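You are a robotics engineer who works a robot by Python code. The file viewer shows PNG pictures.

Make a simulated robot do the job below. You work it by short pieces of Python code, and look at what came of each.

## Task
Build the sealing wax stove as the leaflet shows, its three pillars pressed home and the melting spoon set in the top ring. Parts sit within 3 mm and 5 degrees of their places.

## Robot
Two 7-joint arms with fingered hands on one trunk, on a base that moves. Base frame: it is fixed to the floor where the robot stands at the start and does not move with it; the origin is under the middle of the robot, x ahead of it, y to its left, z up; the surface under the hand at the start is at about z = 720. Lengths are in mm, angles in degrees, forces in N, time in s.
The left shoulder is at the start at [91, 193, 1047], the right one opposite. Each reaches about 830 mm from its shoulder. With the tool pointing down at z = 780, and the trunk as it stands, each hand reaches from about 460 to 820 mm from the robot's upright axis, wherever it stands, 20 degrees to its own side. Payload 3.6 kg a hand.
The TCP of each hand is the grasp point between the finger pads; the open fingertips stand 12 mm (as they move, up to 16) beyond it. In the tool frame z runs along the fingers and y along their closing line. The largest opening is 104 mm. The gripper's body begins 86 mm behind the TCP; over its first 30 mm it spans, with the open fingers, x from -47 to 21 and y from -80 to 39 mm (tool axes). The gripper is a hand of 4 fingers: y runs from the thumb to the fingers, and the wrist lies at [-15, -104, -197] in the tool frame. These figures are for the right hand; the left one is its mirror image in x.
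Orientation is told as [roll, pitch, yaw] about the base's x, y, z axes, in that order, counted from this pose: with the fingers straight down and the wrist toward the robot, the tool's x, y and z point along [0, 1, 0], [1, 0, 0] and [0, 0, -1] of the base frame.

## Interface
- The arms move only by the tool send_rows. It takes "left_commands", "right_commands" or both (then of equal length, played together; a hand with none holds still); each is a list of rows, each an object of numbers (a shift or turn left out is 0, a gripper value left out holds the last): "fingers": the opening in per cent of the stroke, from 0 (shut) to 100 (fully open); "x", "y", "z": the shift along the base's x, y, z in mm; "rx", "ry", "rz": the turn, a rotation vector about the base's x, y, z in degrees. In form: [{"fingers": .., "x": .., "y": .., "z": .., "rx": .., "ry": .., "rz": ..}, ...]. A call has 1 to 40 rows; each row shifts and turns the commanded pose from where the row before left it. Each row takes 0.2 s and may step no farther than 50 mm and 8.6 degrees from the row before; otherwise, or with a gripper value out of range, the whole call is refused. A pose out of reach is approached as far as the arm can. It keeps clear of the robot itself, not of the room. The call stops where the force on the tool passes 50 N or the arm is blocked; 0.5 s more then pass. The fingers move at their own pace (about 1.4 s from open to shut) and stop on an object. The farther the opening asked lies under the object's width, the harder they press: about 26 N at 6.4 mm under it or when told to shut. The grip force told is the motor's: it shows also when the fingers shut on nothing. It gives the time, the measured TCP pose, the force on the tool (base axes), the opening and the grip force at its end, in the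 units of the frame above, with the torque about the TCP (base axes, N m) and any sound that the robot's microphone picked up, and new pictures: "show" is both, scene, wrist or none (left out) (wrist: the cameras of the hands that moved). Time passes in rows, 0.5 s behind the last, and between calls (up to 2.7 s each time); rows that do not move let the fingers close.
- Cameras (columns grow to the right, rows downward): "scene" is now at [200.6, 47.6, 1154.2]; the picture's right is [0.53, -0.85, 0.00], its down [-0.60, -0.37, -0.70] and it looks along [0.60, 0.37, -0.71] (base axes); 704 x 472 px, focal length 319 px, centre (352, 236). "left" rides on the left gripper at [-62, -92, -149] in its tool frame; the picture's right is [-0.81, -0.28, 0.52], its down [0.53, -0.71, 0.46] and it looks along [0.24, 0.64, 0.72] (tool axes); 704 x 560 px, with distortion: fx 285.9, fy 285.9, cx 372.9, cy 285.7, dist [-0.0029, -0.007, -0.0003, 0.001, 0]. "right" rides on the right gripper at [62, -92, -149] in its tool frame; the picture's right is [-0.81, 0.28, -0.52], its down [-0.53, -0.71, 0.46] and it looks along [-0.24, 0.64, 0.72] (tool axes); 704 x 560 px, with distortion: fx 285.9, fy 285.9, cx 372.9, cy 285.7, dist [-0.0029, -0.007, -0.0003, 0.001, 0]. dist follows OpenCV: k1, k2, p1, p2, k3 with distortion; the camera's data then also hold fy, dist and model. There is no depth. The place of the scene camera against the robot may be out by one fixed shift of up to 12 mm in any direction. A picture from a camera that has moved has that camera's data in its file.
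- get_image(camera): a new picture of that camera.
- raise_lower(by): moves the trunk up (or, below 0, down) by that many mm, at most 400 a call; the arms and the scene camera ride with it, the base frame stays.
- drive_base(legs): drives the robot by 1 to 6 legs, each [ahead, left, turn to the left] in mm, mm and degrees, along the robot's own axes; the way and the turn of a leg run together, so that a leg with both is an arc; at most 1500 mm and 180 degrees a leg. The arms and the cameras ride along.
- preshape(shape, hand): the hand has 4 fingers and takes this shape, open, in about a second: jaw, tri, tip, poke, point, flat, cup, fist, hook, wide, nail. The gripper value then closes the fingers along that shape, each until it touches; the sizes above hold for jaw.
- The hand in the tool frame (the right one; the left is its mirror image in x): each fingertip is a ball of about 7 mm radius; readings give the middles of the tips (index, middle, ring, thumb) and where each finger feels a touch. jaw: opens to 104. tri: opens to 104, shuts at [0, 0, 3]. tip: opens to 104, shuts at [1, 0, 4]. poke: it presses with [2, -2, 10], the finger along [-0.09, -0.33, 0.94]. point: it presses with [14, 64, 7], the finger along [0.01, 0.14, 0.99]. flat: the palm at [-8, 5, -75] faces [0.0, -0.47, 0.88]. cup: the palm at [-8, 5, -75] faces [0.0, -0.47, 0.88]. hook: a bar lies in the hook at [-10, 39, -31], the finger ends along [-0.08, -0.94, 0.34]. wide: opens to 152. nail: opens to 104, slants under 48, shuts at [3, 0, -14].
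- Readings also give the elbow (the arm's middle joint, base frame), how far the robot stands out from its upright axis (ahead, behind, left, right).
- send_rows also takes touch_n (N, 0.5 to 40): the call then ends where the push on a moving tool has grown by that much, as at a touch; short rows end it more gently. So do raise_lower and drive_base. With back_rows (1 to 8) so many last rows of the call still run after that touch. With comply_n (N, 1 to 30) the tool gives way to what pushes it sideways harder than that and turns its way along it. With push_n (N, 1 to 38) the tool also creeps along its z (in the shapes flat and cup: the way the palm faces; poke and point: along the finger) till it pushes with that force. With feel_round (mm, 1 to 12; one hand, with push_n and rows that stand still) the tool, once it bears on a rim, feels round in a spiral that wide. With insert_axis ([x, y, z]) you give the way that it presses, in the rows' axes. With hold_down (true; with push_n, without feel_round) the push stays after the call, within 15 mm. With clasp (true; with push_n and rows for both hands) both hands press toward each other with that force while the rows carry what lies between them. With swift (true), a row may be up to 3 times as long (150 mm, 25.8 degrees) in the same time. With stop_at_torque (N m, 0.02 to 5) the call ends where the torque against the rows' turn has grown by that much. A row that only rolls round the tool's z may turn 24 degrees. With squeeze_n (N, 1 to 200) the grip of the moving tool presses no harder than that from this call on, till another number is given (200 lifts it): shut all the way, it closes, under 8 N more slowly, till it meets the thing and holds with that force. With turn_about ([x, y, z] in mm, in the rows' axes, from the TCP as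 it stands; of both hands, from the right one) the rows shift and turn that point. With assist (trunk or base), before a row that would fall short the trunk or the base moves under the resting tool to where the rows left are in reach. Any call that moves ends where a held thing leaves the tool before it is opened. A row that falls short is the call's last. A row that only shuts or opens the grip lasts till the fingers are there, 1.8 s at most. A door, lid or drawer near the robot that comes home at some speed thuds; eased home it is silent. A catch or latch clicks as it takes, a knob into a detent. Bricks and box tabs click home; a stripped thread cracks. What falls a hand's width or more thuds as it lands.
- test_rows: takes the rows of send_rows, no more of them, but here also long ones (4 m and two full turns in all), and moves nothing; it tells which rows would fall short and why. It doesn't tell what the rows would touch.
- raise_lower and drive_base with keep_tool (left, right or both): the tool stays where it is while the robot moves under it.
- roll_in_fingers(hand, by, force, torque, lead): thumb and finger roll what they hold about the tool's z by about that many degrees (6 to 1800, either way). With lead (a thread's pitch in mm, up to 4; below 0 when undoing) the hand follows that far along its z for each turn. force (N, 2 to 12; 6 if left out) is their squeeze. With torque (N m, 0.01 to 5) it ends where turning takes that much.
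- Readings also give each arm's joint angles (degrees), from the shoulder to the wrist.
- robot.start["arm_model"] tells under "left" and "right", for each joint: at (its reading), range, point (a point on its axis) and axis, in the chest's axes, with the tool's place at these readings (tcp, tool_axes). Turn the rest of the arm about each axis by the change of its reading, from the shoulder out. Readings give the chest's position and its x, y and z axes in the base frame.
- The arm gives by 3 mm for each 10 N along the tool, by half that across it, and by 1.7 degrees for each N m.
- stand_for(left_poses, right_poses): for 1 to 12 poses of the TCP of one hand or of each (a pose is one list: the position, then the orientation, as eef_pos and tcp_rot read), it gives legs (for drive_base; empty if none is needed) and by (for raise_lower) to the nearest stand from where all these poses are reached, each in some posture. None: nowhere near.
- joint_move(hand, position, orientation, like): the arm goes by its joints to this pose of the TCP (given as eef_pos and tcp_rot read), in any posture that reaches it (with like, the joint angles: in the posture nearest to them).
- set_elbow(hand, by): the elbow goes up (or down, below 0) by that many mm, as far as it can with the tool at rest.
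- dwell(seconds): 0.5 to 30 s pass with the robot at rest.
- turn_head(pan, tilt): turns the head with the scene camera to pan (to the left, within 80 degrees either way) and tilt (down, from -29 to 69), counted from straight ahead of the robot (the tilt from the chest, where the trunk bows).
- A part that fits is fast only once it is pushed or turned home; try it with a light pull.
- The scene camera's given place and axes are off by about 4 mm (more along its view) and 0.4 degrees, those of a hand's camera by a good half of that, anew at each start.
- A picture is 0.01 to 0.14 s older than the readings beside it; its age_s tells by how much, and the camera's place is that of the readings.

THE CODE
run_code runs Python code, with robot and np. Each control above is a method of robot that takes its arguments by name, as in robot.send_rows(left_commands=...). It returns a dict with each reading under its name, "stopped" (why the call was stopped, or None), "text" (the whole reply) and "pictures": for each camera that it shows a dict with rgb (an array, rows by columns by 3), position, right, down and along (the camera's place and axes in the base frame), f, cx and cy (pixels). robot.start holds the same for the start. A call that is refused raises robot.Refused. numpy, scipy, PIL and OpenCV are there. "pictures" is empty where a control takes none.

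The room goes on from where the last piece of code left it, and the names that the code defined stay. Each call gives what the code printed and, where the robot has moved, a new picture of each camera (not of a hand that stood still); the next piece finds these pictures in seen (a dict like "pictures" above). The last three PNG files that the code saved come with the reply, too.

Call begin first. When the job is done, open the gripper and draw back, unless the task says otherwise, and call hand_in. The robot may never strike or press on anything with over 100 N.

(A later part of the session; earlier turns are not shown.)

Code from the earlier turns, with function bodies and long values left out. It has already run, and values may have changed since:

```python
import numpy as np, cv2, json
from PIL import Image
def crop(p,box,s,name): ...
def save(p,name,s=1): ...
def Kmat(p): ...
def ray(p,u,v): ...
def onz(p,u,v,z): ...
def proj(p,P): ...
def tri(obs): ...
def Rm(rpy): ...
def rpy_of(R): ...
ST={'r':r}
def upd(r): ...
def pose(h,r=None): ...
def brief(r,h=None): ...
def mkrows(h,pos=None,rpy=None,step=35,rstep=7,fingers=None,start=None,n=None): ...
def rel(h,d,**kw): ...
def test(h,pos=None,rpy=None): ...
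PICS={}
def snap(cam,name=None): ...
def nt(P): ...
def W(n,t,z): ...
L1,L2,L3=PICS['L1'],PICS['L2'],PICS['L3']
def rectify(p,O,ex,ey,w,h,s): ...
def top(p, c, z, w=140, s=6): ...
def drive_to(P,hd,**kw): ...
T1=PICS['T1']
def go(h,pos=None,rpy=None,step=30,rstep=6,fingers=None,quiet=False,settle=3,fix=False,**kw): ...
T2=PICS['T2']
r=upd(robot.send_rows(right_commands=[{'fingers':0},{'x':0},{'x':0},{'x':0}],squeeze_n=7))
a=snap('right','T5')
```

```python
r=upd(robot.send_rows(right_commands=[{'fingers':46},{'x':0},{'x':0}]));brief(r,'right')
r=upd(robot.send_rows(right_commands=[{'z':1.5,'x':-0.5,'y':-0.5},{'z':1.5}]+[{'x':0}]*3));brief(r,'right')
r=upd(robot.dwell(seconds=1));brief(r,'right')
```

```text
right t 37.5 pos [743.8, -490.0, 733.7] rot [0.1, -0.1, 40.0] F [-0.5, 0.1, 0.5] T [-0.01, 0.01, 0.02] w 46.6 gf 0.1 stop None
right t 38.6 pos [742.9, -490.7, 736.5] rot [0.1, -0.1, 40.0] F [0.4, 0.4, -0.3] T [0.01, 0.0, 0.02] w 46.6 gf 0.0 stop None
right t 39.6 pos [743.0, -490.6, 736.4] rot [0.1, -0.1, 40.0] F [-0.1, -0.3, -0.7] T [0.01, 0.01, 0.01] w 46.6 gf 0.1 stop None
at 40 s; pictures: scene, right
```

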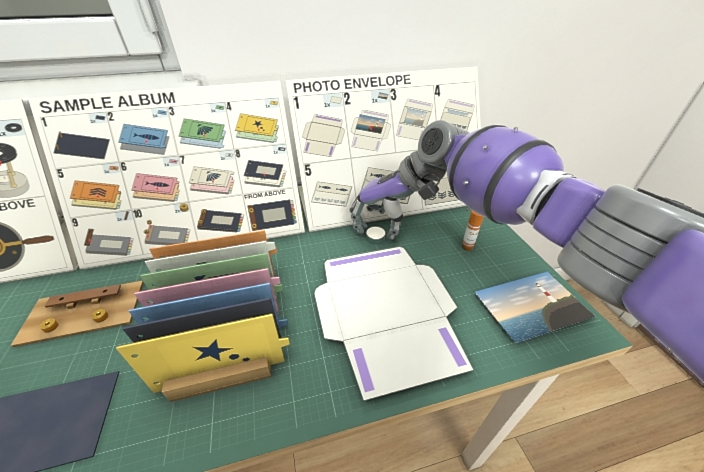

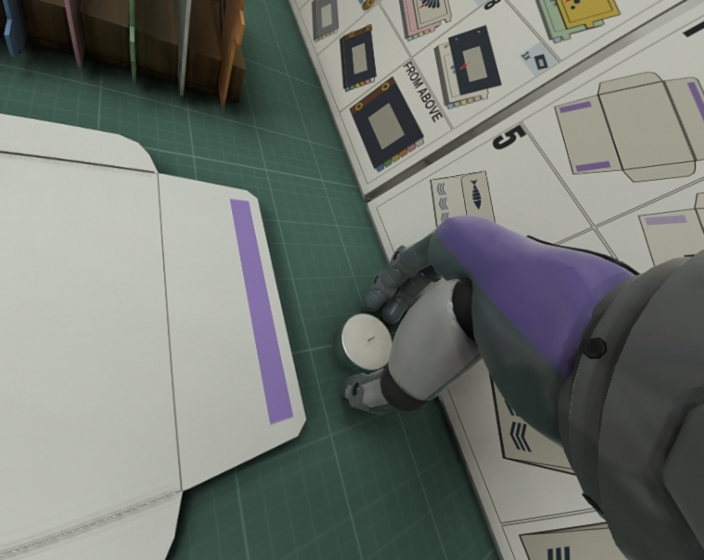

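```python
r=upd(robot.send_rows(right_commands=[{'fingers':0},{'x':0},{'x':0},{'x':0}],squeeze_n=7))
brief(r,'right');print(r['right_fingertips'],r.get('right_touch'))
a=snap('right','T6')
r=rel('right',[0,0,35],step=6);print(r['right_fingertips'],r.get('right_touch'))
b=snap('right','T7')
def crops(ps,box,s,name):
    ims=[]
    for i,p in enumerate(ps):
        bx=box[i] if isinstance(box,list) else box
        im=Image.fromarray(p['rgb']).crop(tuple(int(v) for v in bx)); ims.append(np.array(im.resize((int(im.width*s),int(im.height*s)),Image.LANCZOS)))
    Image.fromarray(np.hstack(ims)).save(name)
crops([a,b],(300,270,440,420),5,'a.png')
```

```text
right t 41.6 pos [742.9, -490.7, 736.4] rot [0.1, -0.1, 40.0] F [0.4, -0.2, -0.5] T [0.02, 0.01, -0.03] w 28.9 gf 4.7 stop None
[[9.2, 22.4, 3.6], [-9.4, 20.4, 3.5], [-25.2, -8.0, -62.9], [-0.3, -24.9, 3.1]] [[8.0, 17.3, 3.8], [-7.4, 15.1, 4.3], None, [1.0, -18.4, 3.7]]
right t 43.7 pos [741.6, -492.1, 773.3] rot [0.1, -0.1, 40.0] F [0.3, 0.0, -0.7] T [0.03, 0.0, 0.01] w 28.8 gf 5.1 stop None
[[9.2, 22.4, 3.6], [-9.4, 20.4, 3.5], [-25.7, -4.9, -64.9], [-0.3, -24.9, 3.1]] [[7.9, 16.8, 4.5], [-6.8, 14.2, 4.1], None, [1.5, -19.0, 2.9]]
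at 44 s; pictures: scene, right, a.png
```

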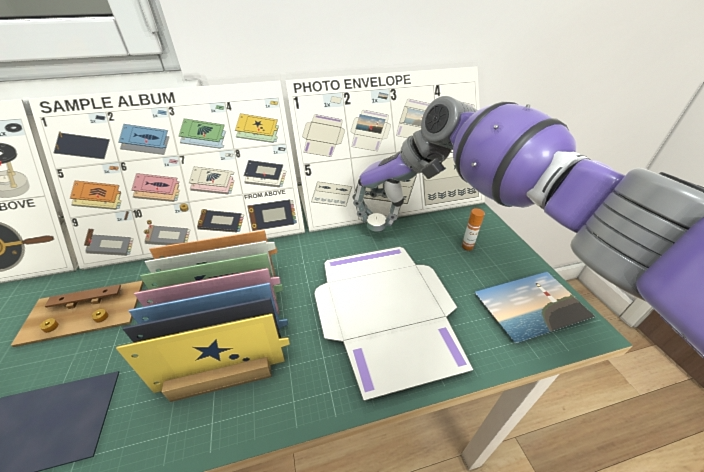

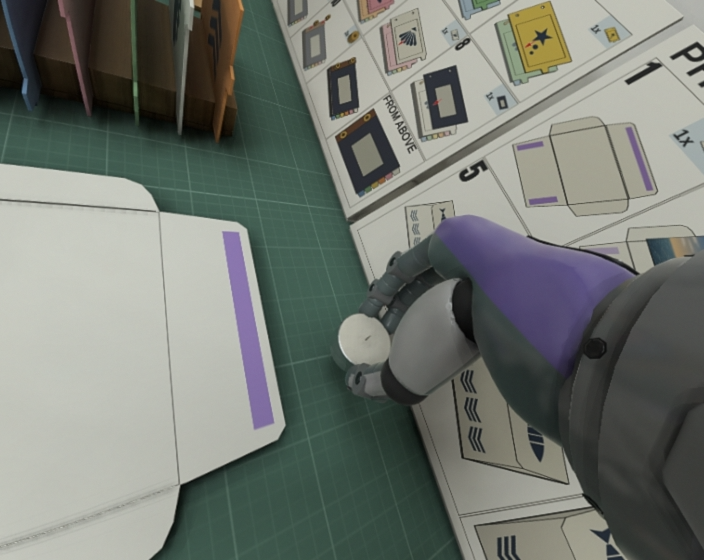

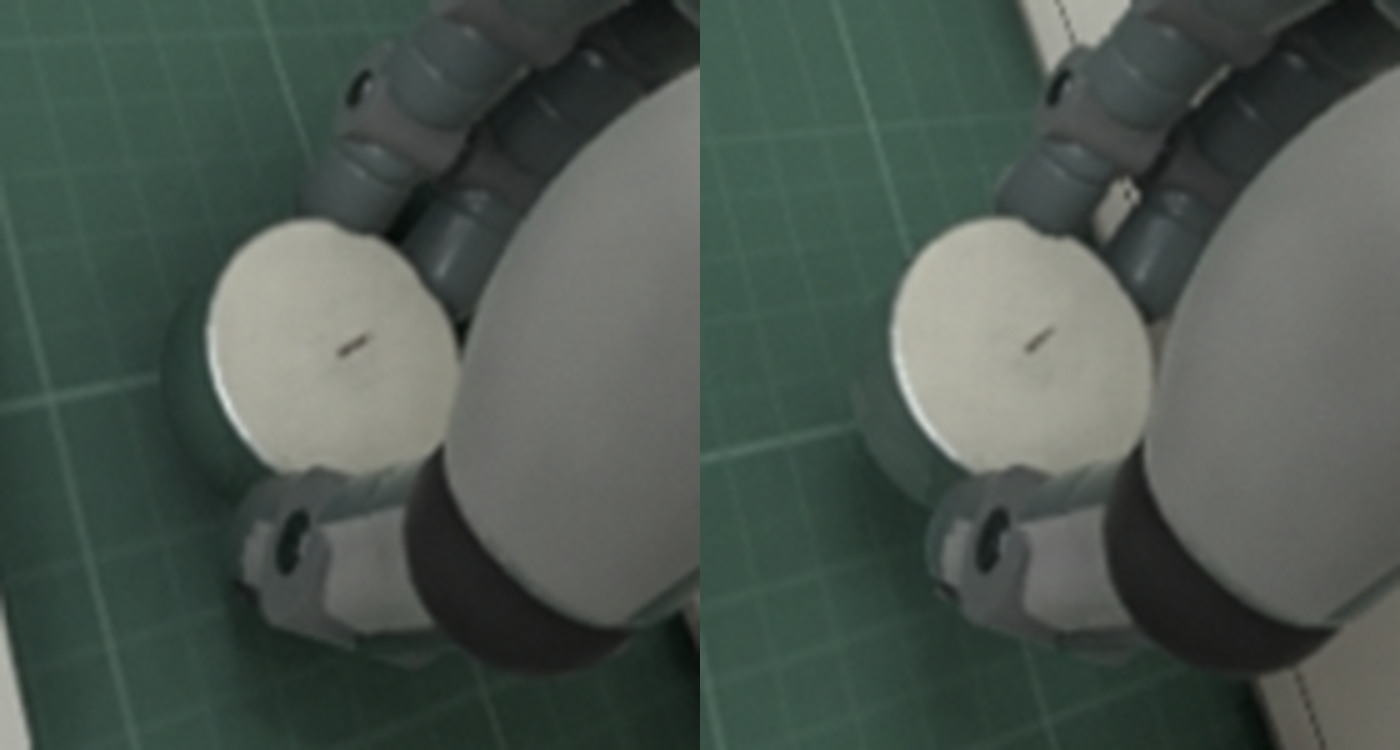

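```python
go('right',W(760,-356,860),[0,0,35],step=15,quiet=True)
r=go('right',W(660,-330,930),[0,0,25],step=20);print(r['right_fingertips'],r.get('right_touch'))
b=snap('right','T8')
crops([PICS['T6'],PICS['T7'],b],(300,270,440,420),4,'a.png')
print(robot.stand_for(right_poses=[[707,457,760,0,0,25],[842,447,790,0,0,25],[645,260,740,0,0,25],[825,225,760,0,0,0],[842,447,860,0,0,25]])['text'])
r=upd(robot.turn_head(pan=70,tilt=35))
```

```text
right t 47.9 pos [592.7, -440.4, 927.5] rot [-0.5, -0.1, 25.4] F [0.2, 0.1, -0.3] T [0.01, 0.0, 0.02] w 29.5 gf 7.0 stop None
[[8.9, 21.9, 4.5], [-8.9, 20.3, 2.8], [-24.8, -4.2, -66.3], [1.1, -23.2, 3.3]] [[7.4, 17.2, 3.2], [-5.8, 14.5, 2.7], None, [1.4, -18.6, 2.4]]
legs: [[300.0, 450.0, 0.0]]
by: 100.0
at 50 s; pictures: scene, right, a.png
```

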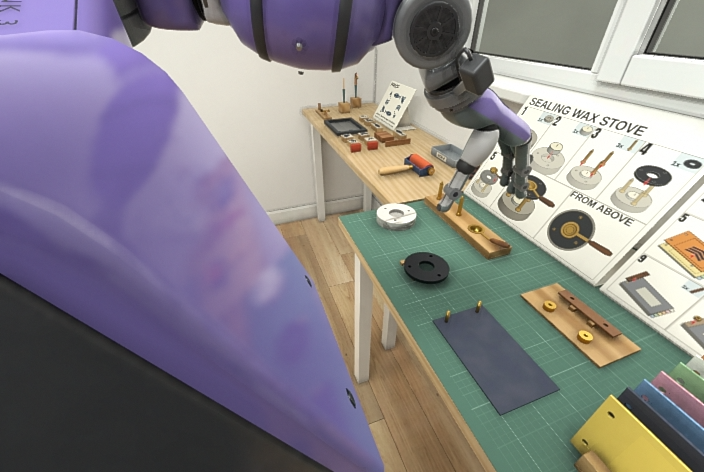

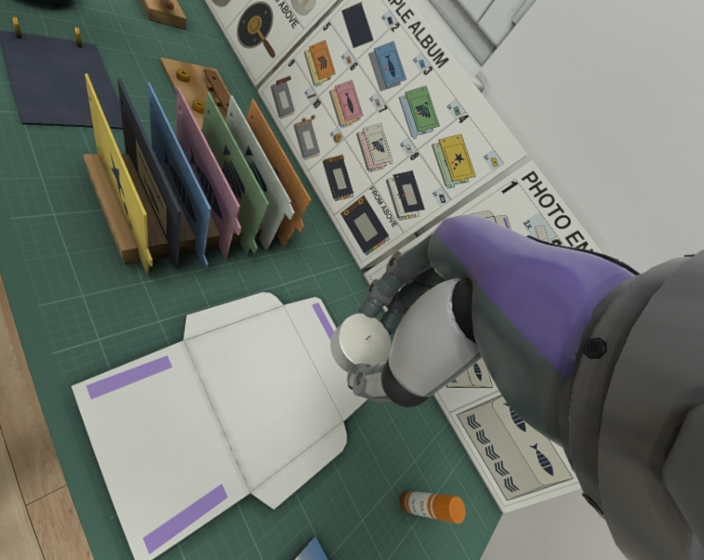

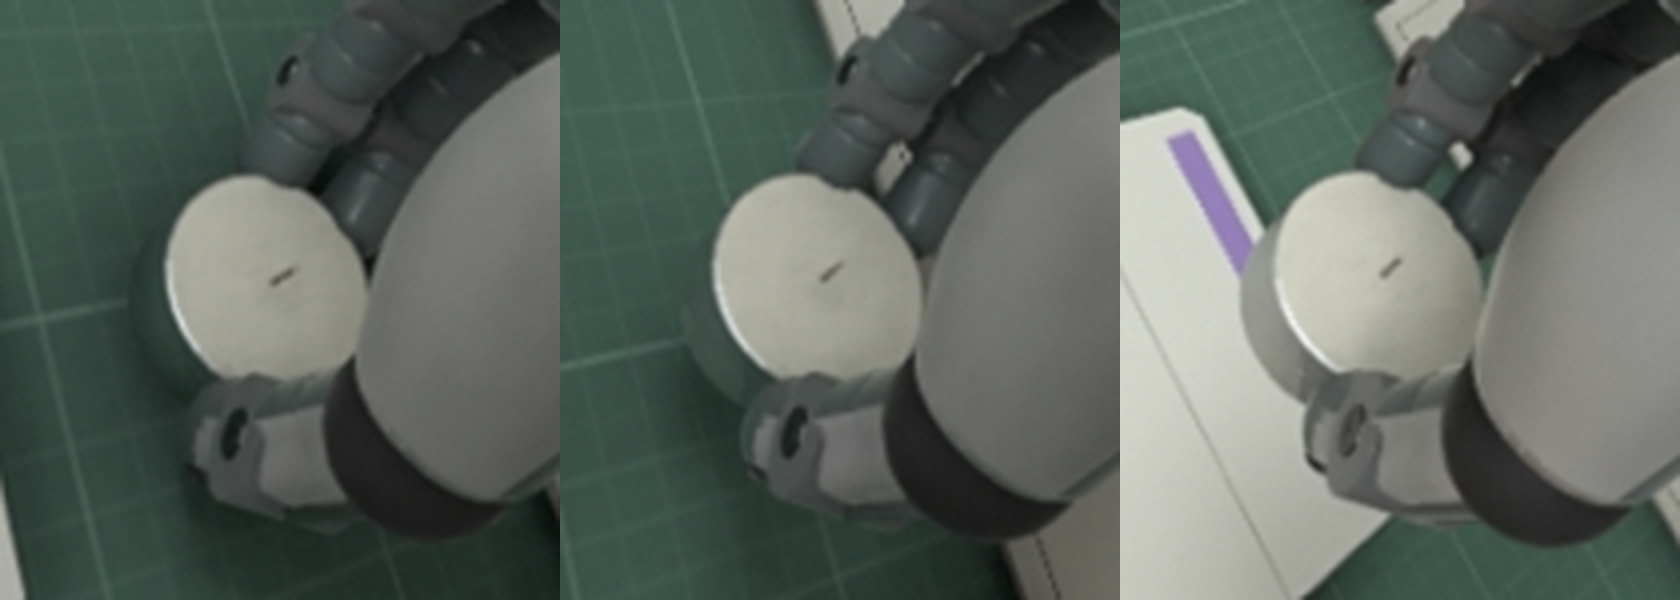

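```python
r=drive_to(W(120,600,0),-10); brief(r); print(r['right_fingertips'],r.get('right_touch'))
r=upd(robot.turn_head(pan=-5,tilt=42))
```

```text
[221.5, 564.3, -10.0] None [605.0, 288.0, 544.0, 517.0]
left t 56.9 pos [737.8, 872.5, 959.7] rot [-0.3, -0.2, -10.2] F [-0.5, -0.4, 0.3] T [0.02, 0.03, 0.03] w 103.7 gf 0.0 stop None
right t 56.9 pos [732.2, 289.4, 928.6] rot [-0.5, 0.0, 25.3] F [-0.7, 0.3, -0.7] T [0.02, -0.02, -0.02] w 27.2 gf 6.7 stop None
[[8.7, 21.3, 4.1], [-8.8, 19.9, 3.5], [-24.8, -4.2, -66.3], [0.7, -24.9, 3.0]] [[7.8, 17.2, 4.4], [-6.5, 14.6, 3.8], None, [0.6, -19.5, 3.8]]
at 59 s; pictures: scene, right, left
```

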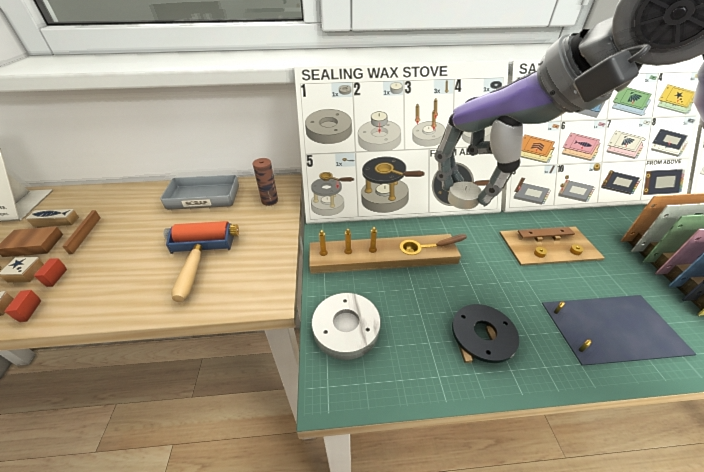

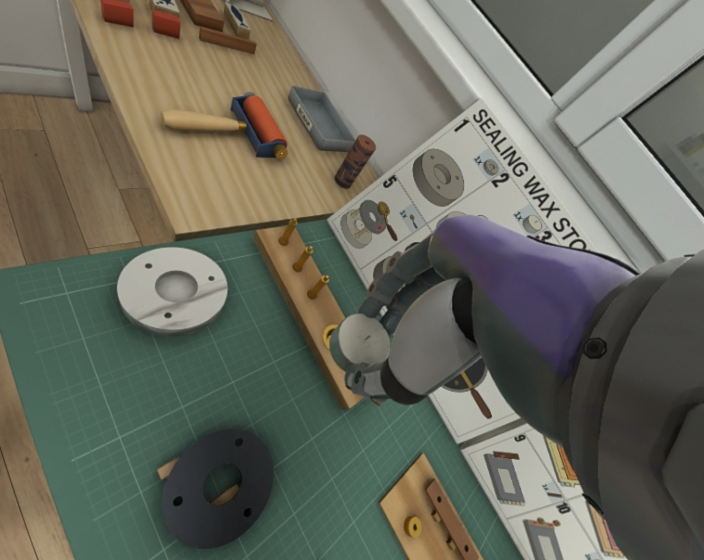

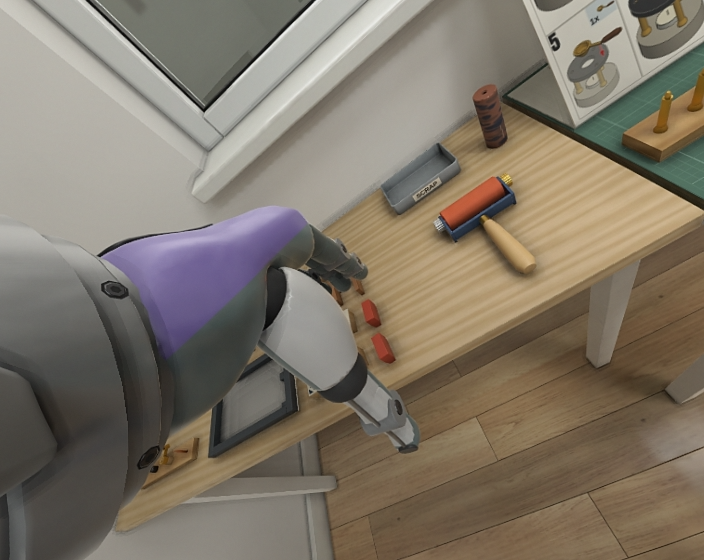

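```python
sc=seen['scene'];rr=seen['right'];ll=seen['left']
print('green corner',nt(onz(L2,420,540,721)),nt(onz(sc,298,432,721)),'left edge',nt(onz(L2,383,330,721)),nt(onz(sc,301,300,721)))
print('wood corner',nt(tri([(sc,295,318),(rr,175,234),(ll,701,211)])[0]),nt(onz(sc,0,340,700)))
print('base',[ (nt(tri([(sc,*a),(rr,*b)])[0])) for a,b in [((345,301),(211,278)),((364,329),(168,315)),((326,329),(149,266))]])
def look_pose(h,campos,target,uv,up=(0,0,1),roll=0):
    pass
for P,y in [((580,760,760),-30),((600,770,740),-45),((560,760,720),-30),((600,780,760),-60)]:
    Pw=W(*P);R=Rm([0,0,y]);c=Pw+R@np.array([-62,-92,-149])
    cam=dict(position=c,right=R@np.array([-.81,-.28,.52]),down=R@np.array([.53,-.71,.46]),along=R@np.array([.24,.64,.72]),f=285.9,cx=372.9,cy=285.7)
    B=W(618,568,745)
    print(P,y,nt(c),np.linalg.norm(B-c),proj(cam,[B,B+[0,0,80]]))
    test('left',Pw,[0,0,y])
```

```text
green corner [485.2 643.2 721. ] [474.8 637.5 721. ] left edge [639.7 643.7 721. ] [674.7 639.9 721. ]
wood corner [647.1 650.9 716. ] [ 654.3 1118.6  700. ]
base [array([653.1, 567.8, 741.6]), array([602. , 541.9, 735.7]), array([603. , 599. , 742.3])]
(580, 760, 760) -30 [472.3 733.2 909. ] 274.5990084243276 [[526.8 130.3]
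 [507.7   7.7]]
every row is in reach
left fingertips at the last pose, as now bent (base frame): [[751.0, 614.0, 758.0], [761.0, 629.0, 757.0], [770.0, 643.0, 761.0], [653.0, 678.0, 759.0]]
(600, 770, 740) -45 [489.1 772.  889. ] 281.00858128812666 [[485.3 105.3]
 [452.7 -20.5]]
every row is in reach
left fingertips at the last pose, as now bent (base frame): [[763.0, 610.0, 738.0], [775.0, 621.0, 737.0], [788.0, 632.0, 741.0], [684.0, 696.0, 739.0]]
(560, 760, 720) -30 [452.3 733.2 869. ] 264.7846185630195 [[493.5  78.7]
 [459.  -77.4]]
every row is in reach
left fingertips at the last pose, as now bent (base frame): [[733.0, 617.0, 717.0], [742.0, 632.0, 716.0], [751.0, 646.0, 720.0], [634.0, 681.0, 719.0]]
(600, 780, 760) -60 [493.4 810.6 909. ] 318.2687303428798 [[435.3 133.8]
 [397.   44.7]]
every row is in reach
left fingertips at the last pose, as now bent (base frame): [[751.0, 611.0, 758.0], [767.0, 619.0, 757.0], [782.0, 627.0, 761.0], [698.0, 716.0, 759.0]]
at 59 s; pictures: scene
```

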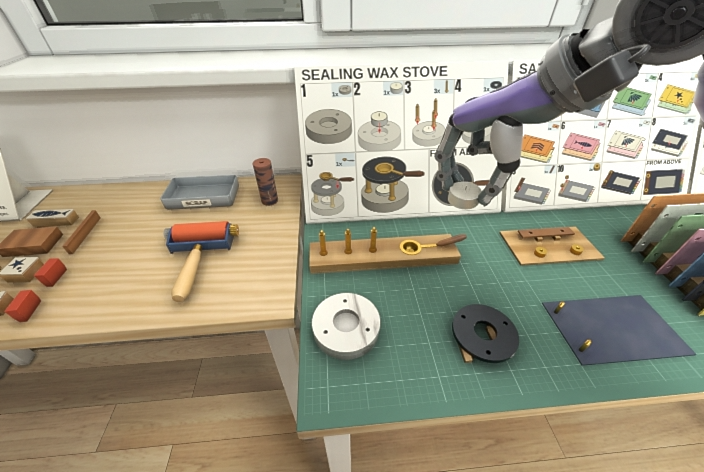

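```python
def camat(h,Pw,rpy):
    R=Rm(rpy); sx=-1 if h=='left' else 1
    c=np.array(Pw)+R@np.array([62*sx,-92,-149])
    return dict(position=c,right=R@np.array([-.81,.28*sx,-.52*sx]),down=R@np.array([-.53*sx,-.71,.46]),along=R@np.array([-.24*sx,.64,.72]),f=285.9,cx=372.9,cy=285.7)
print('roller',nt(tri([(sc,181,294),(rr,165,120),(ll,528,268)])[0]))
for P,rpy in [((650,715,790),(0,-30,-25)),((660,710,790),(0,-30,-40)),((660,700,790),(0,-25,-55)),((650,720,780),(0,-40,-30)),((640,720,780),(-15,-30,-40))]:
    Pw=W(*P);cam=camat('left',Pw,rpy);B=W(618,568,745)
    d=nt(B-cam['position'])
    print(P,rpy,nt(cam['position']),round(np.linalg.norm(d)),'az',round(np.degrees(np.arctan2(d[1],d[0]))),'el',round(np.degrees(np.arcsin(-d[2]/np.linalg.norm(d)))),proj(cam,[B,B+[0,0,80]]).ravel())
    test('left',Pw,rpy)
```

```text
roller [693.5 837.3 731.9]
(650, 715, 790) (0, -30, -25) [485. 695. 873.] 224 az -44 el 35 [632.4 264.2 581.3 138.2]
every row is in reach
left fingertips at the last pose, as now bent (base frame): [[810.0, 564.0, 817.0], [818.0, 579.0, 817.0], [824.0, 595.0, 820.0], [720.0, 613.0, 759.0]]
(660, 710, 790) (0, -30, -40) [495.5 733.4 873. ] 242 az -53 el 32 [589.5 256.4 540.3 149.3]
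every row is in reach
left fingertips at the last pose, as now bent (base frame): [[810.0, 548.0, 817.0], [822.0, 560.0, 816.0], [832.0, 574.0, 820.0], [736.0, 618.0, 759.0]]
(660, 700, 790) (0, -25, -55) [512.7 759.6 886.2] 260 az -61 el 33 [532.4 253.4 488.1 163.9]
every row is in reach
left fingertips at the last pose, as now bent (base frame): [[799.0, 528.0, 812.0], [814.0, 537.0, 812.0], [827.0, 547.0, 816.0], [743.0, 619.0, 764.0]]
(650, 720, 780) (0, -40, -30) [472.6 718.6 835. ] 228 az -46 el 23 [623.5 247.8 557.8 128.5]
every row is in reach
left fingertips at the last pose, as now bent (base frame): [[803.0, 568.0, 816.0], [813.0, 582.0, 815.0], [820.0, 598.0, 819.0], [728.0, 618.0, 741.0]]
(640, 720, 780) (-15, -30, -40) [491.1 781.4 872.5] 279 az -59 el 27 [540.8 275.7 519.7 182.1]
every row is in reach
left fingertips at the last pose, as now bent (base frame): [[791.0, 561.0, 808.0], [804.0, 571.0, 804.0], [816.0, 584.0, 804.0], [717.0, 630.0, 749.0]]
at 59 s; pictures: scene
```

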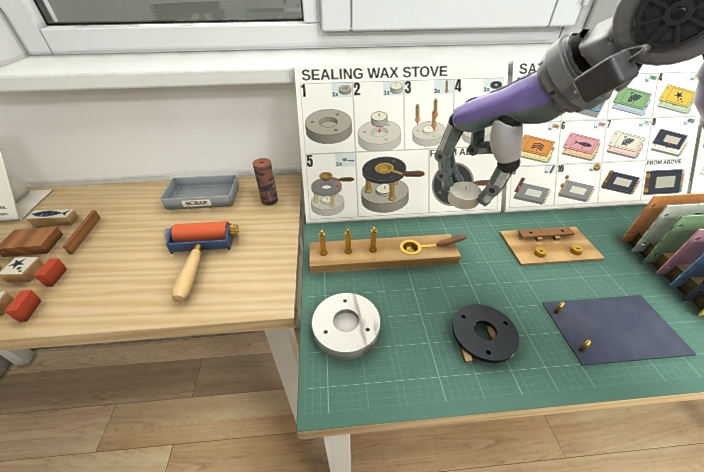

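```python
go('left',W(660,740,860),[0,-25,-25],fingers=8,step=25)
a=snap('left','B0')
go('left',W(685,700,790),[0,-35,-30],step=15,fix=True)
a=snap('left','B1')
go('right',W(620,470,860),[0,0,25],step=20); b=snap('right','B2')
go('right',W(618,520,810),[0,0,25],step=15); b=snap('right','B3')
a=snap('left','B4')
print(ST['r']['text'])
```

```text
left t 61.8 pos [780.9, 615.3, 860.7] rot [-0.2, -25.1, -25.0] F [0.5, -0.1, 0.1] T [0.0, 0.02, 0.0] w 7.2 gf 0.1 stop None
left t 64.6 pos [796.0, 571.5, 789.6] rot [0.1, -34.9, -29.8] F [-0.8, -0.7, 0.4] T [0.01, 0.0, 0.01] w 7.2 gf 0.1 stop None
right t 66.7 pos [693.2, 356.5, 858.3] rot [0.2, 0.0, 25.1] F [0.1, 0.8, -0.8] T [0.03, -0.04, 0.03] w 27.1 gf 6.9 stop None
right t 68.5 pos [696.8, 404.2, 811.3] rot [0.0, 0.0, 24.7] F [-0.1, -0.2, -0.5] T [-0.01, -0.01, -0.01] w 27.4 gf 6.6 stop None
time: 68.5
left_eef_pos: [796.0, 571.4, 789.6]
left_tcp_rot: [0.1, -34.9, -29.8]
left_ft_force: [0.2, 1.2, 0.0]
left_mean force: [-0.05, -0.28, 0.34]
left_ft_torque: [0.0, 0.0, 0.0]
left_grip_width: 7.2
left_gripper_force: 0.1
left_shape: jaw
left_fingertips: [[-6.3, 11.7, 3.9], [10.3, 11.0, 3.5], [27.5, 12.1, 1.1], [0.2, -11.9, 3.4]]
left_joint angles: [-47.4, 130.2, 46.5, 124.6, -20.3, -54.8, 118.6]
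left_elbow: [598.1, 916.6, 1057.3]
right_eef_pos: [696.8, 404.2, 811.3]
right_tcp_rot: [0.0, 0.0, 24.7]
right_ft_force: [-0.1, -0.2, -0.5]
right_mean force: [0.11, -0.14, -0.13]
right_ft_torque: [-0.01, -0.01, -0.01]
right_grip_width: 27.4
right_gripper_force: 6.6
right_shape: tri
right_fingertips: [[8.7, 21.3, 4.1], [-8.8, 19.9, 3.5], [-24.8, -4.2, -66.3], [0.2, -23.7, 3.0]]
right_touch: [[7.6, 17.2, 3.7], [-6.7, 14.0, 3.7], -, [0.9, -19.0, 3.9]]
right_joint angles: [102.8, 48.4, -72.5, 124.3, 54.6, -69.4, 40.5]
right_elbow: [452.6, 105.1, 972.4]
right joints allow a turn about the tool's z of: [120.0, -200.0]
trunk travel left (down, up): [-279.0, 257.0]
robot x, y, heading: [221.5, 564.4, -10.0]
stands out: [596.0, 288.0, 492.0, 477.0]
chest position: [296.4, 548.1, 1063.0]
chest axes: [[0.8039, -0.1428, -0.5773], [0.1749, 0.9846, 0.0], [0.5684, -0.101, 0.8165]]
head pan, tilt: [-5.0, 42.0]
at 69 s; pictures: scene, right, left
```

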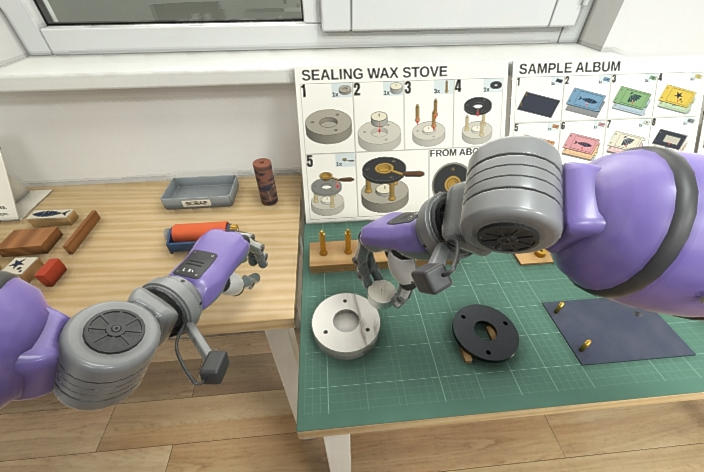

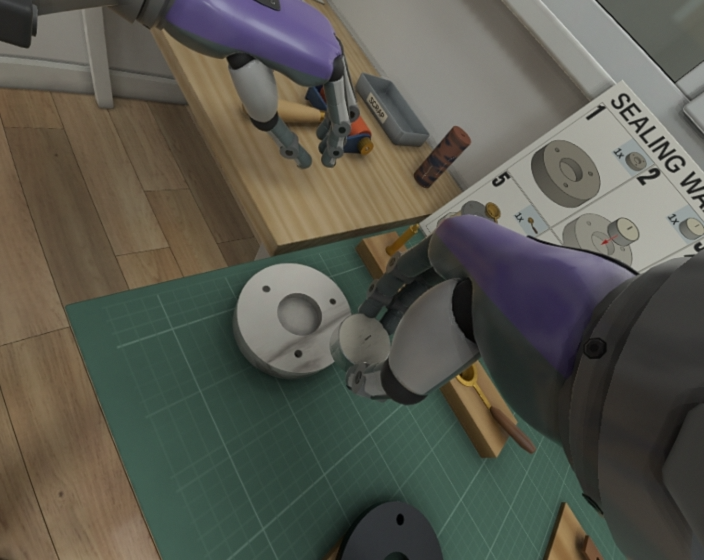

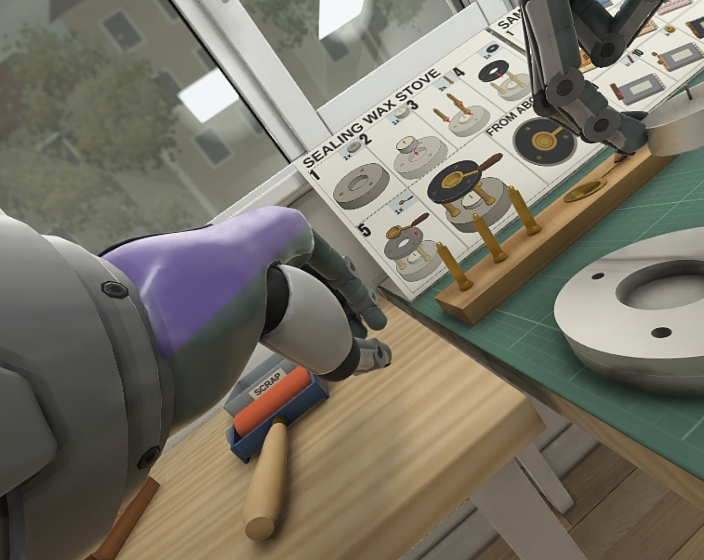

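```python
go('left',W(668,695,790),[0,-35,-42],step=15,fix=True)
a=snap('left','B5')
def darkblob(p,u,v,rad=7,dark=True):
    g=cv2.cvtColor(p['rgb'],cv2.COLOR_RGB2GRAY).astype(float)
    for it in range(3):
        u0,v0=int(round(u)),int(round(v)); w=g[v0-rad:v0+rad+1,u0-rad:u0+rad+1]
        Y,X=np.mgrid[v0-rad:v0+rad+1,u0-rad:u0+rad+1]
        m=np.hypot(X-u,Y-v)<=rad; ring=m&(np.hypot(X-u,Y-v)>rad-1.5)
        bg=np.median(w[ring]); lo=np.percentile(w[m],4)
        wt=np.clip((bg-w)/(bg-lo+1e-6),0,1); wt=np.clip((wt-0.3)/0.4,0,1)*m
        u,v=(wt*X).sum()/wt.sum(),(wt*Y).sum()/wt.sum()
    return u,v
PICS['B6']=rr
C0=np.array([709.5,457.5,742.])
def holes_of(c,ang,z=None,rad=35): return np.array([[c[0]+rad*np.cos(np.radians(ang+k*120)),c[1]+rad*np.sin(np.radians(ang+k*120)),c[2] if z is None else z] for k in range(3)])
H0=holes_of(C0,-11.5)
ims=[]
for k in ['B0','B5','B2','B3','B6','L2']:
    ims.append(top(PICS[k],(710,455),742,w=130,s=4))
Image.fromarray(np.vstack([np.hstack(ims[:3]),np.hstack(ims[3:])])).save('a.png')
```

```text
left t 70.7 pos [779.2, 566.8, 790.8] rot [-0.2, -35.3, -42.1] F [0.2, -0.3, -0.6] T [0.04, 0.0, -0.03] w 7.2 gf 0.0 stop None
at 71 s; pictures: scene, left, a.png
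```

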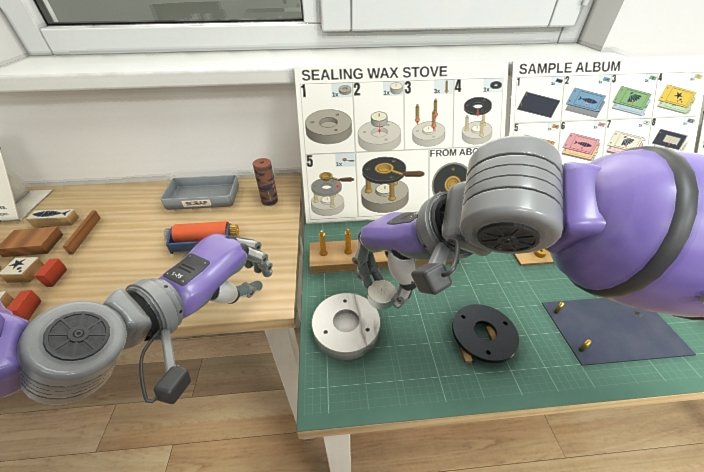

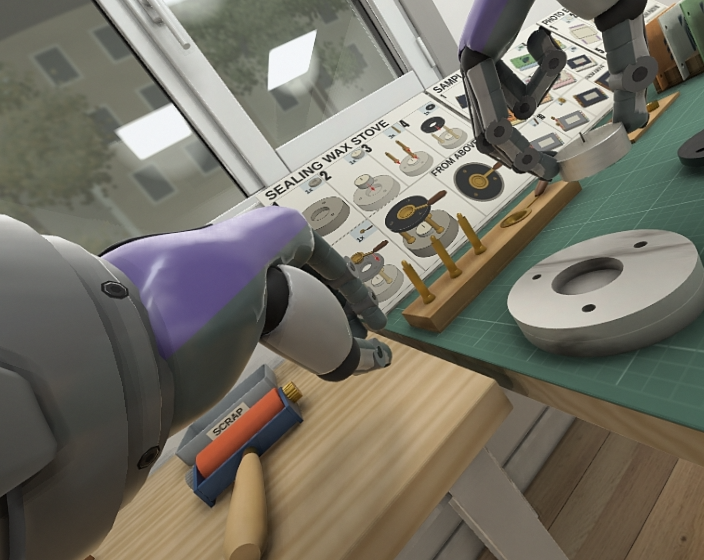

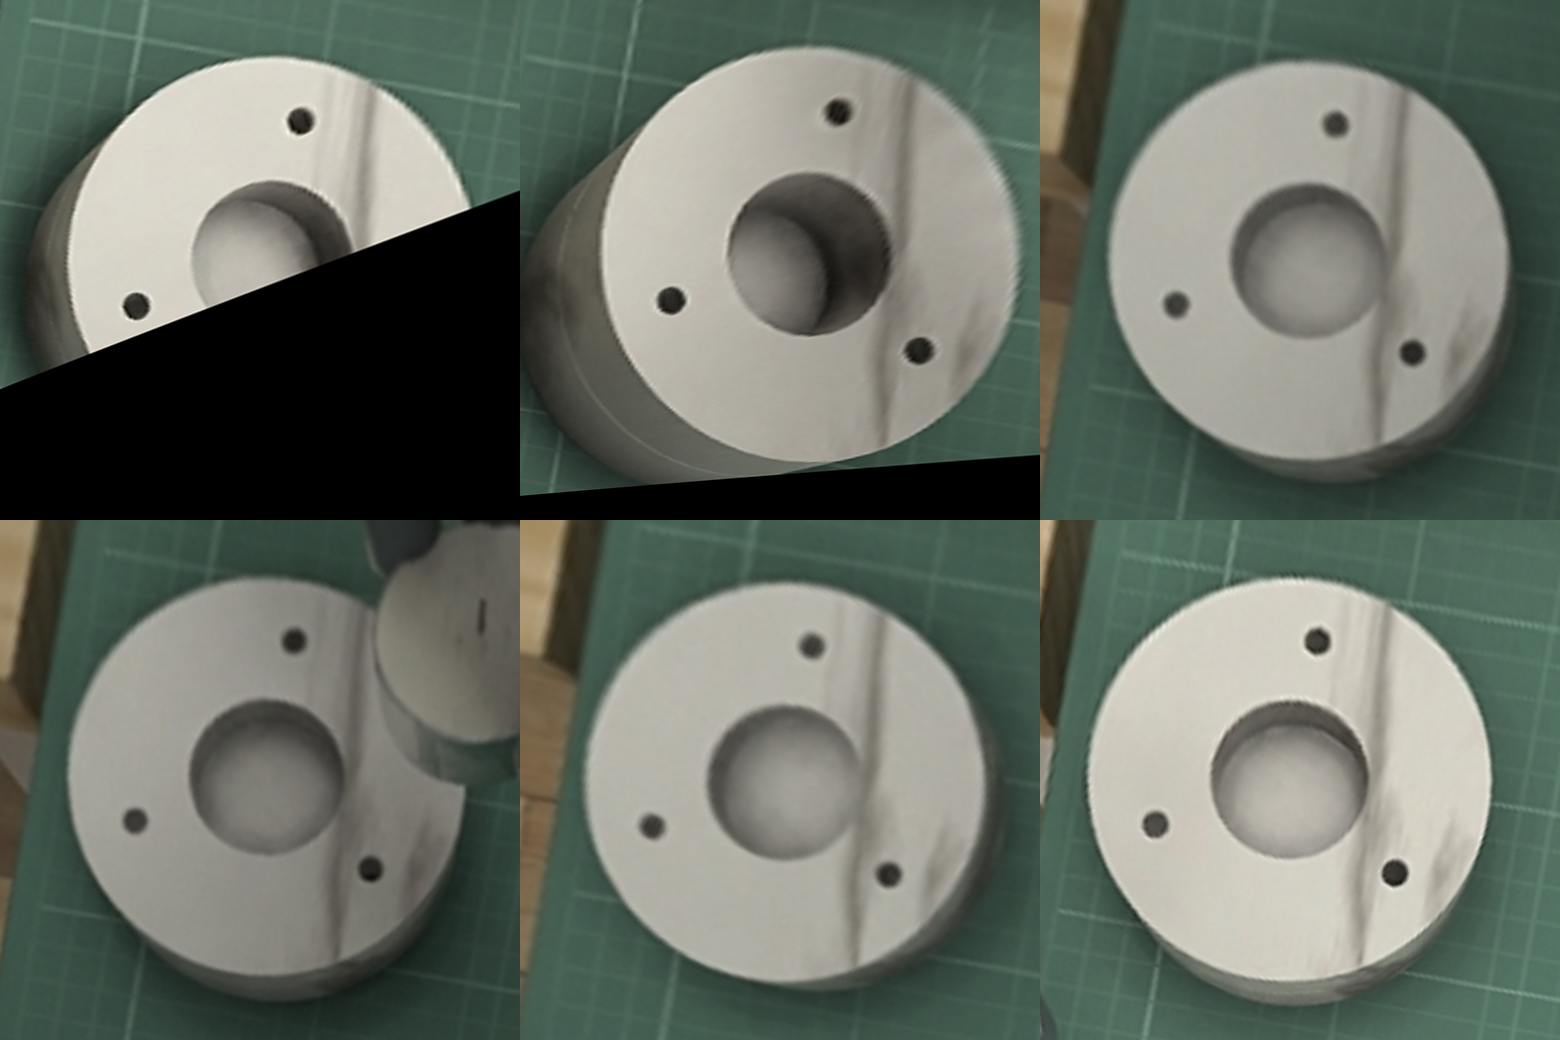

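```python
CAL=[]
def pair(name):
    upd(robot.dwell(seconds=0.5))
    a=snap('right',name+'r'); b=snap('left',name+'l'); return a,b
for i,(P,rpy) in enumerate([((625,515,790),(0,0,0)),((650,510,800),(0,15,20)),((640,510,800),(0,0,45)),((625,510,800),(0,0,70)),((630,525,790),(0,-12,35))]):
    go('right',W(*P),rpy,step=15); pair('C%d'%i)
for k,p in PICS.items():
    h='right' if (k[0]=='T' or k in('B2','B3') or k.endswith('r')) else 'left'
    if 'read' not in p: continue
    t,R=pose(h,p['read'])
    print(k,h,R.T@(p['position']-t),np.round(R.T@p['along']*1000),np.round(R.T@p['right']*1000))
ims=[top(PICS['C%dr'%i],(710,455),744,w=130,s=4) for i in range(5)]+[top(PICS['C4l'],(710,455),744,w=130,s=4)]
Image.fromarray(np.vstack([np.hstack(ims[:3]),np.hstack(ims[3:])])).save('a.png')
```

```text
right t 72.4 pos [706.1, 397.9, 789.4] rot [0.0, 0.1, 0.0] F [0.5, -0.7, 0.2] T [-0.02, 0.0, 0.01] w 27.4 gf 6.8 stop None
right t 74.6 pos [728.3, 390.3, 800.4] rot [0.3, 14.8, 19.9] F [-0.6, -0.4, 0.7] T [0.01, -0.01, 0.01] w 27.4 gf 7.1 stop None
right t 76.9 pos [720.4, 390.2, 800.4] rot [-0.3, -0.2, 45.2] F [-0.1, -0.7, -0.2] T [0.01, 0.01, 0.02] w 29.2 gf 6.8 stop None
right t 79.1 pos [702.5, 395.1, 799.4] rot [-0.2, 0.1, 70.3] F [0.9, -0.5, -1.0] T [0.0, 0.01, 0.05] w 28.9 gf 6.7 stop None
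right t 81.8 pos [712.3, 406.8, 790.0] rot [0.1, -12.2, 34.9] F [-0.1, 0.5, 0.6] T [0.05, 0.01, 0.0] w 28.9 gf 6.9 stop None
L1 left [ -60.8  -93.4 -148.4] [243. 646. 723.] [-810. -274.  518.]
L2 left [ -60.2  -92.8 -147.8] [244. 643. 726.] [-810. -277.  517.]
L3 left [ -61.2  -92.1 -146.6] [243. 645. 725.] [-812. -273.  516.]
T1 right [  61.   -90.5 -150.1] [-244.  645.  724.] [-810.  275. -518.]
T2 right [  61.8  -91.1 -148.6] [-245.  644.  724.] [-811.  274. -518.]
T3 right [  62.2  -91.7 -149.7] [-246.  647.  722.] [-810.  273. -520.]
T4 right [  60.   -90.4 -148.6] [-246.  644.  725.] [-810.  274. -518.]
T5 right [  60.6  -92.  -149.6] [-245.  645.  724.] [-811.  273. -518.]
T6 right [  60.3  -92.1 -150.8] [-245.  643.  726.] [-811.  275. -516.]
T7 right [  60.9  -90.4 -150.7] [-245.  644.  725.] [-811.  274. -518.]
T8 right [  61.2  -91.4 -151.2] [-245.  642.  727.] [-811.  275. -516.]
B0 left [ -63.3  -93.3 -149.5] [246. 646. 723.] [-809. -273.  520.]
B1 left [ -61.2  -91.4 -148.9] [242. 646. 724.] [-811. -275.  517.]
B2 right [  61.5  -92.1 -150. ] [-244.  644.  725.] [-810.  276. -518.]
B3 right [  60.7  -90.  -149.3] [-245.  646.  723.] [-810.  274. -519.]
B4 left [ -61.2  -91.4 -148.9] [242. 646. 724.] [-811. -275.  517.]
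B5 left [ -62.   -92.3 -149.7] [244. 643. 726.] [-812. -275.  516.]
C0r right [  60.9  -90.8 -148.3] [-244.  644.  725.] [-810.  276. -518.]
C0l left [ -62.1  -92.3 -149.7] [244. 643. 726.] [-812. -275.  516.]
C1r right [  61.1  -90.8 -150.1] [-245.  644.  724.] [-809.  276. -519.]
C1l left [ -62.1  -92.3 -149.7] [244. 643. 726.] [-812. -275.  516.]
C2r right [  61.6  -92.1 -149.5] [-244.  644.  725.] [-810.  275. -518.]
C2l left [ -62.   -92.3 -149.7] [244. 643. 726.] [-812. -275.  516.]
C3r right [  60.5  -92.1 -148.1] [-244.  643.  726.] [-811.  275. -517.]
C3l left [ -62.   -92.3 -149.7] [244. 643. 726.] [-812. -275.  516.]
C4r right [  61.3  -90.7 -150.5] [-244.  644.  725.] [-810.  275. -517.]
C4l left [ -62.   -92.3 -149.7] [244. 643. 726.] [-811. -275.  516.]
at 82 s; pictures: scene, right, a.png
```

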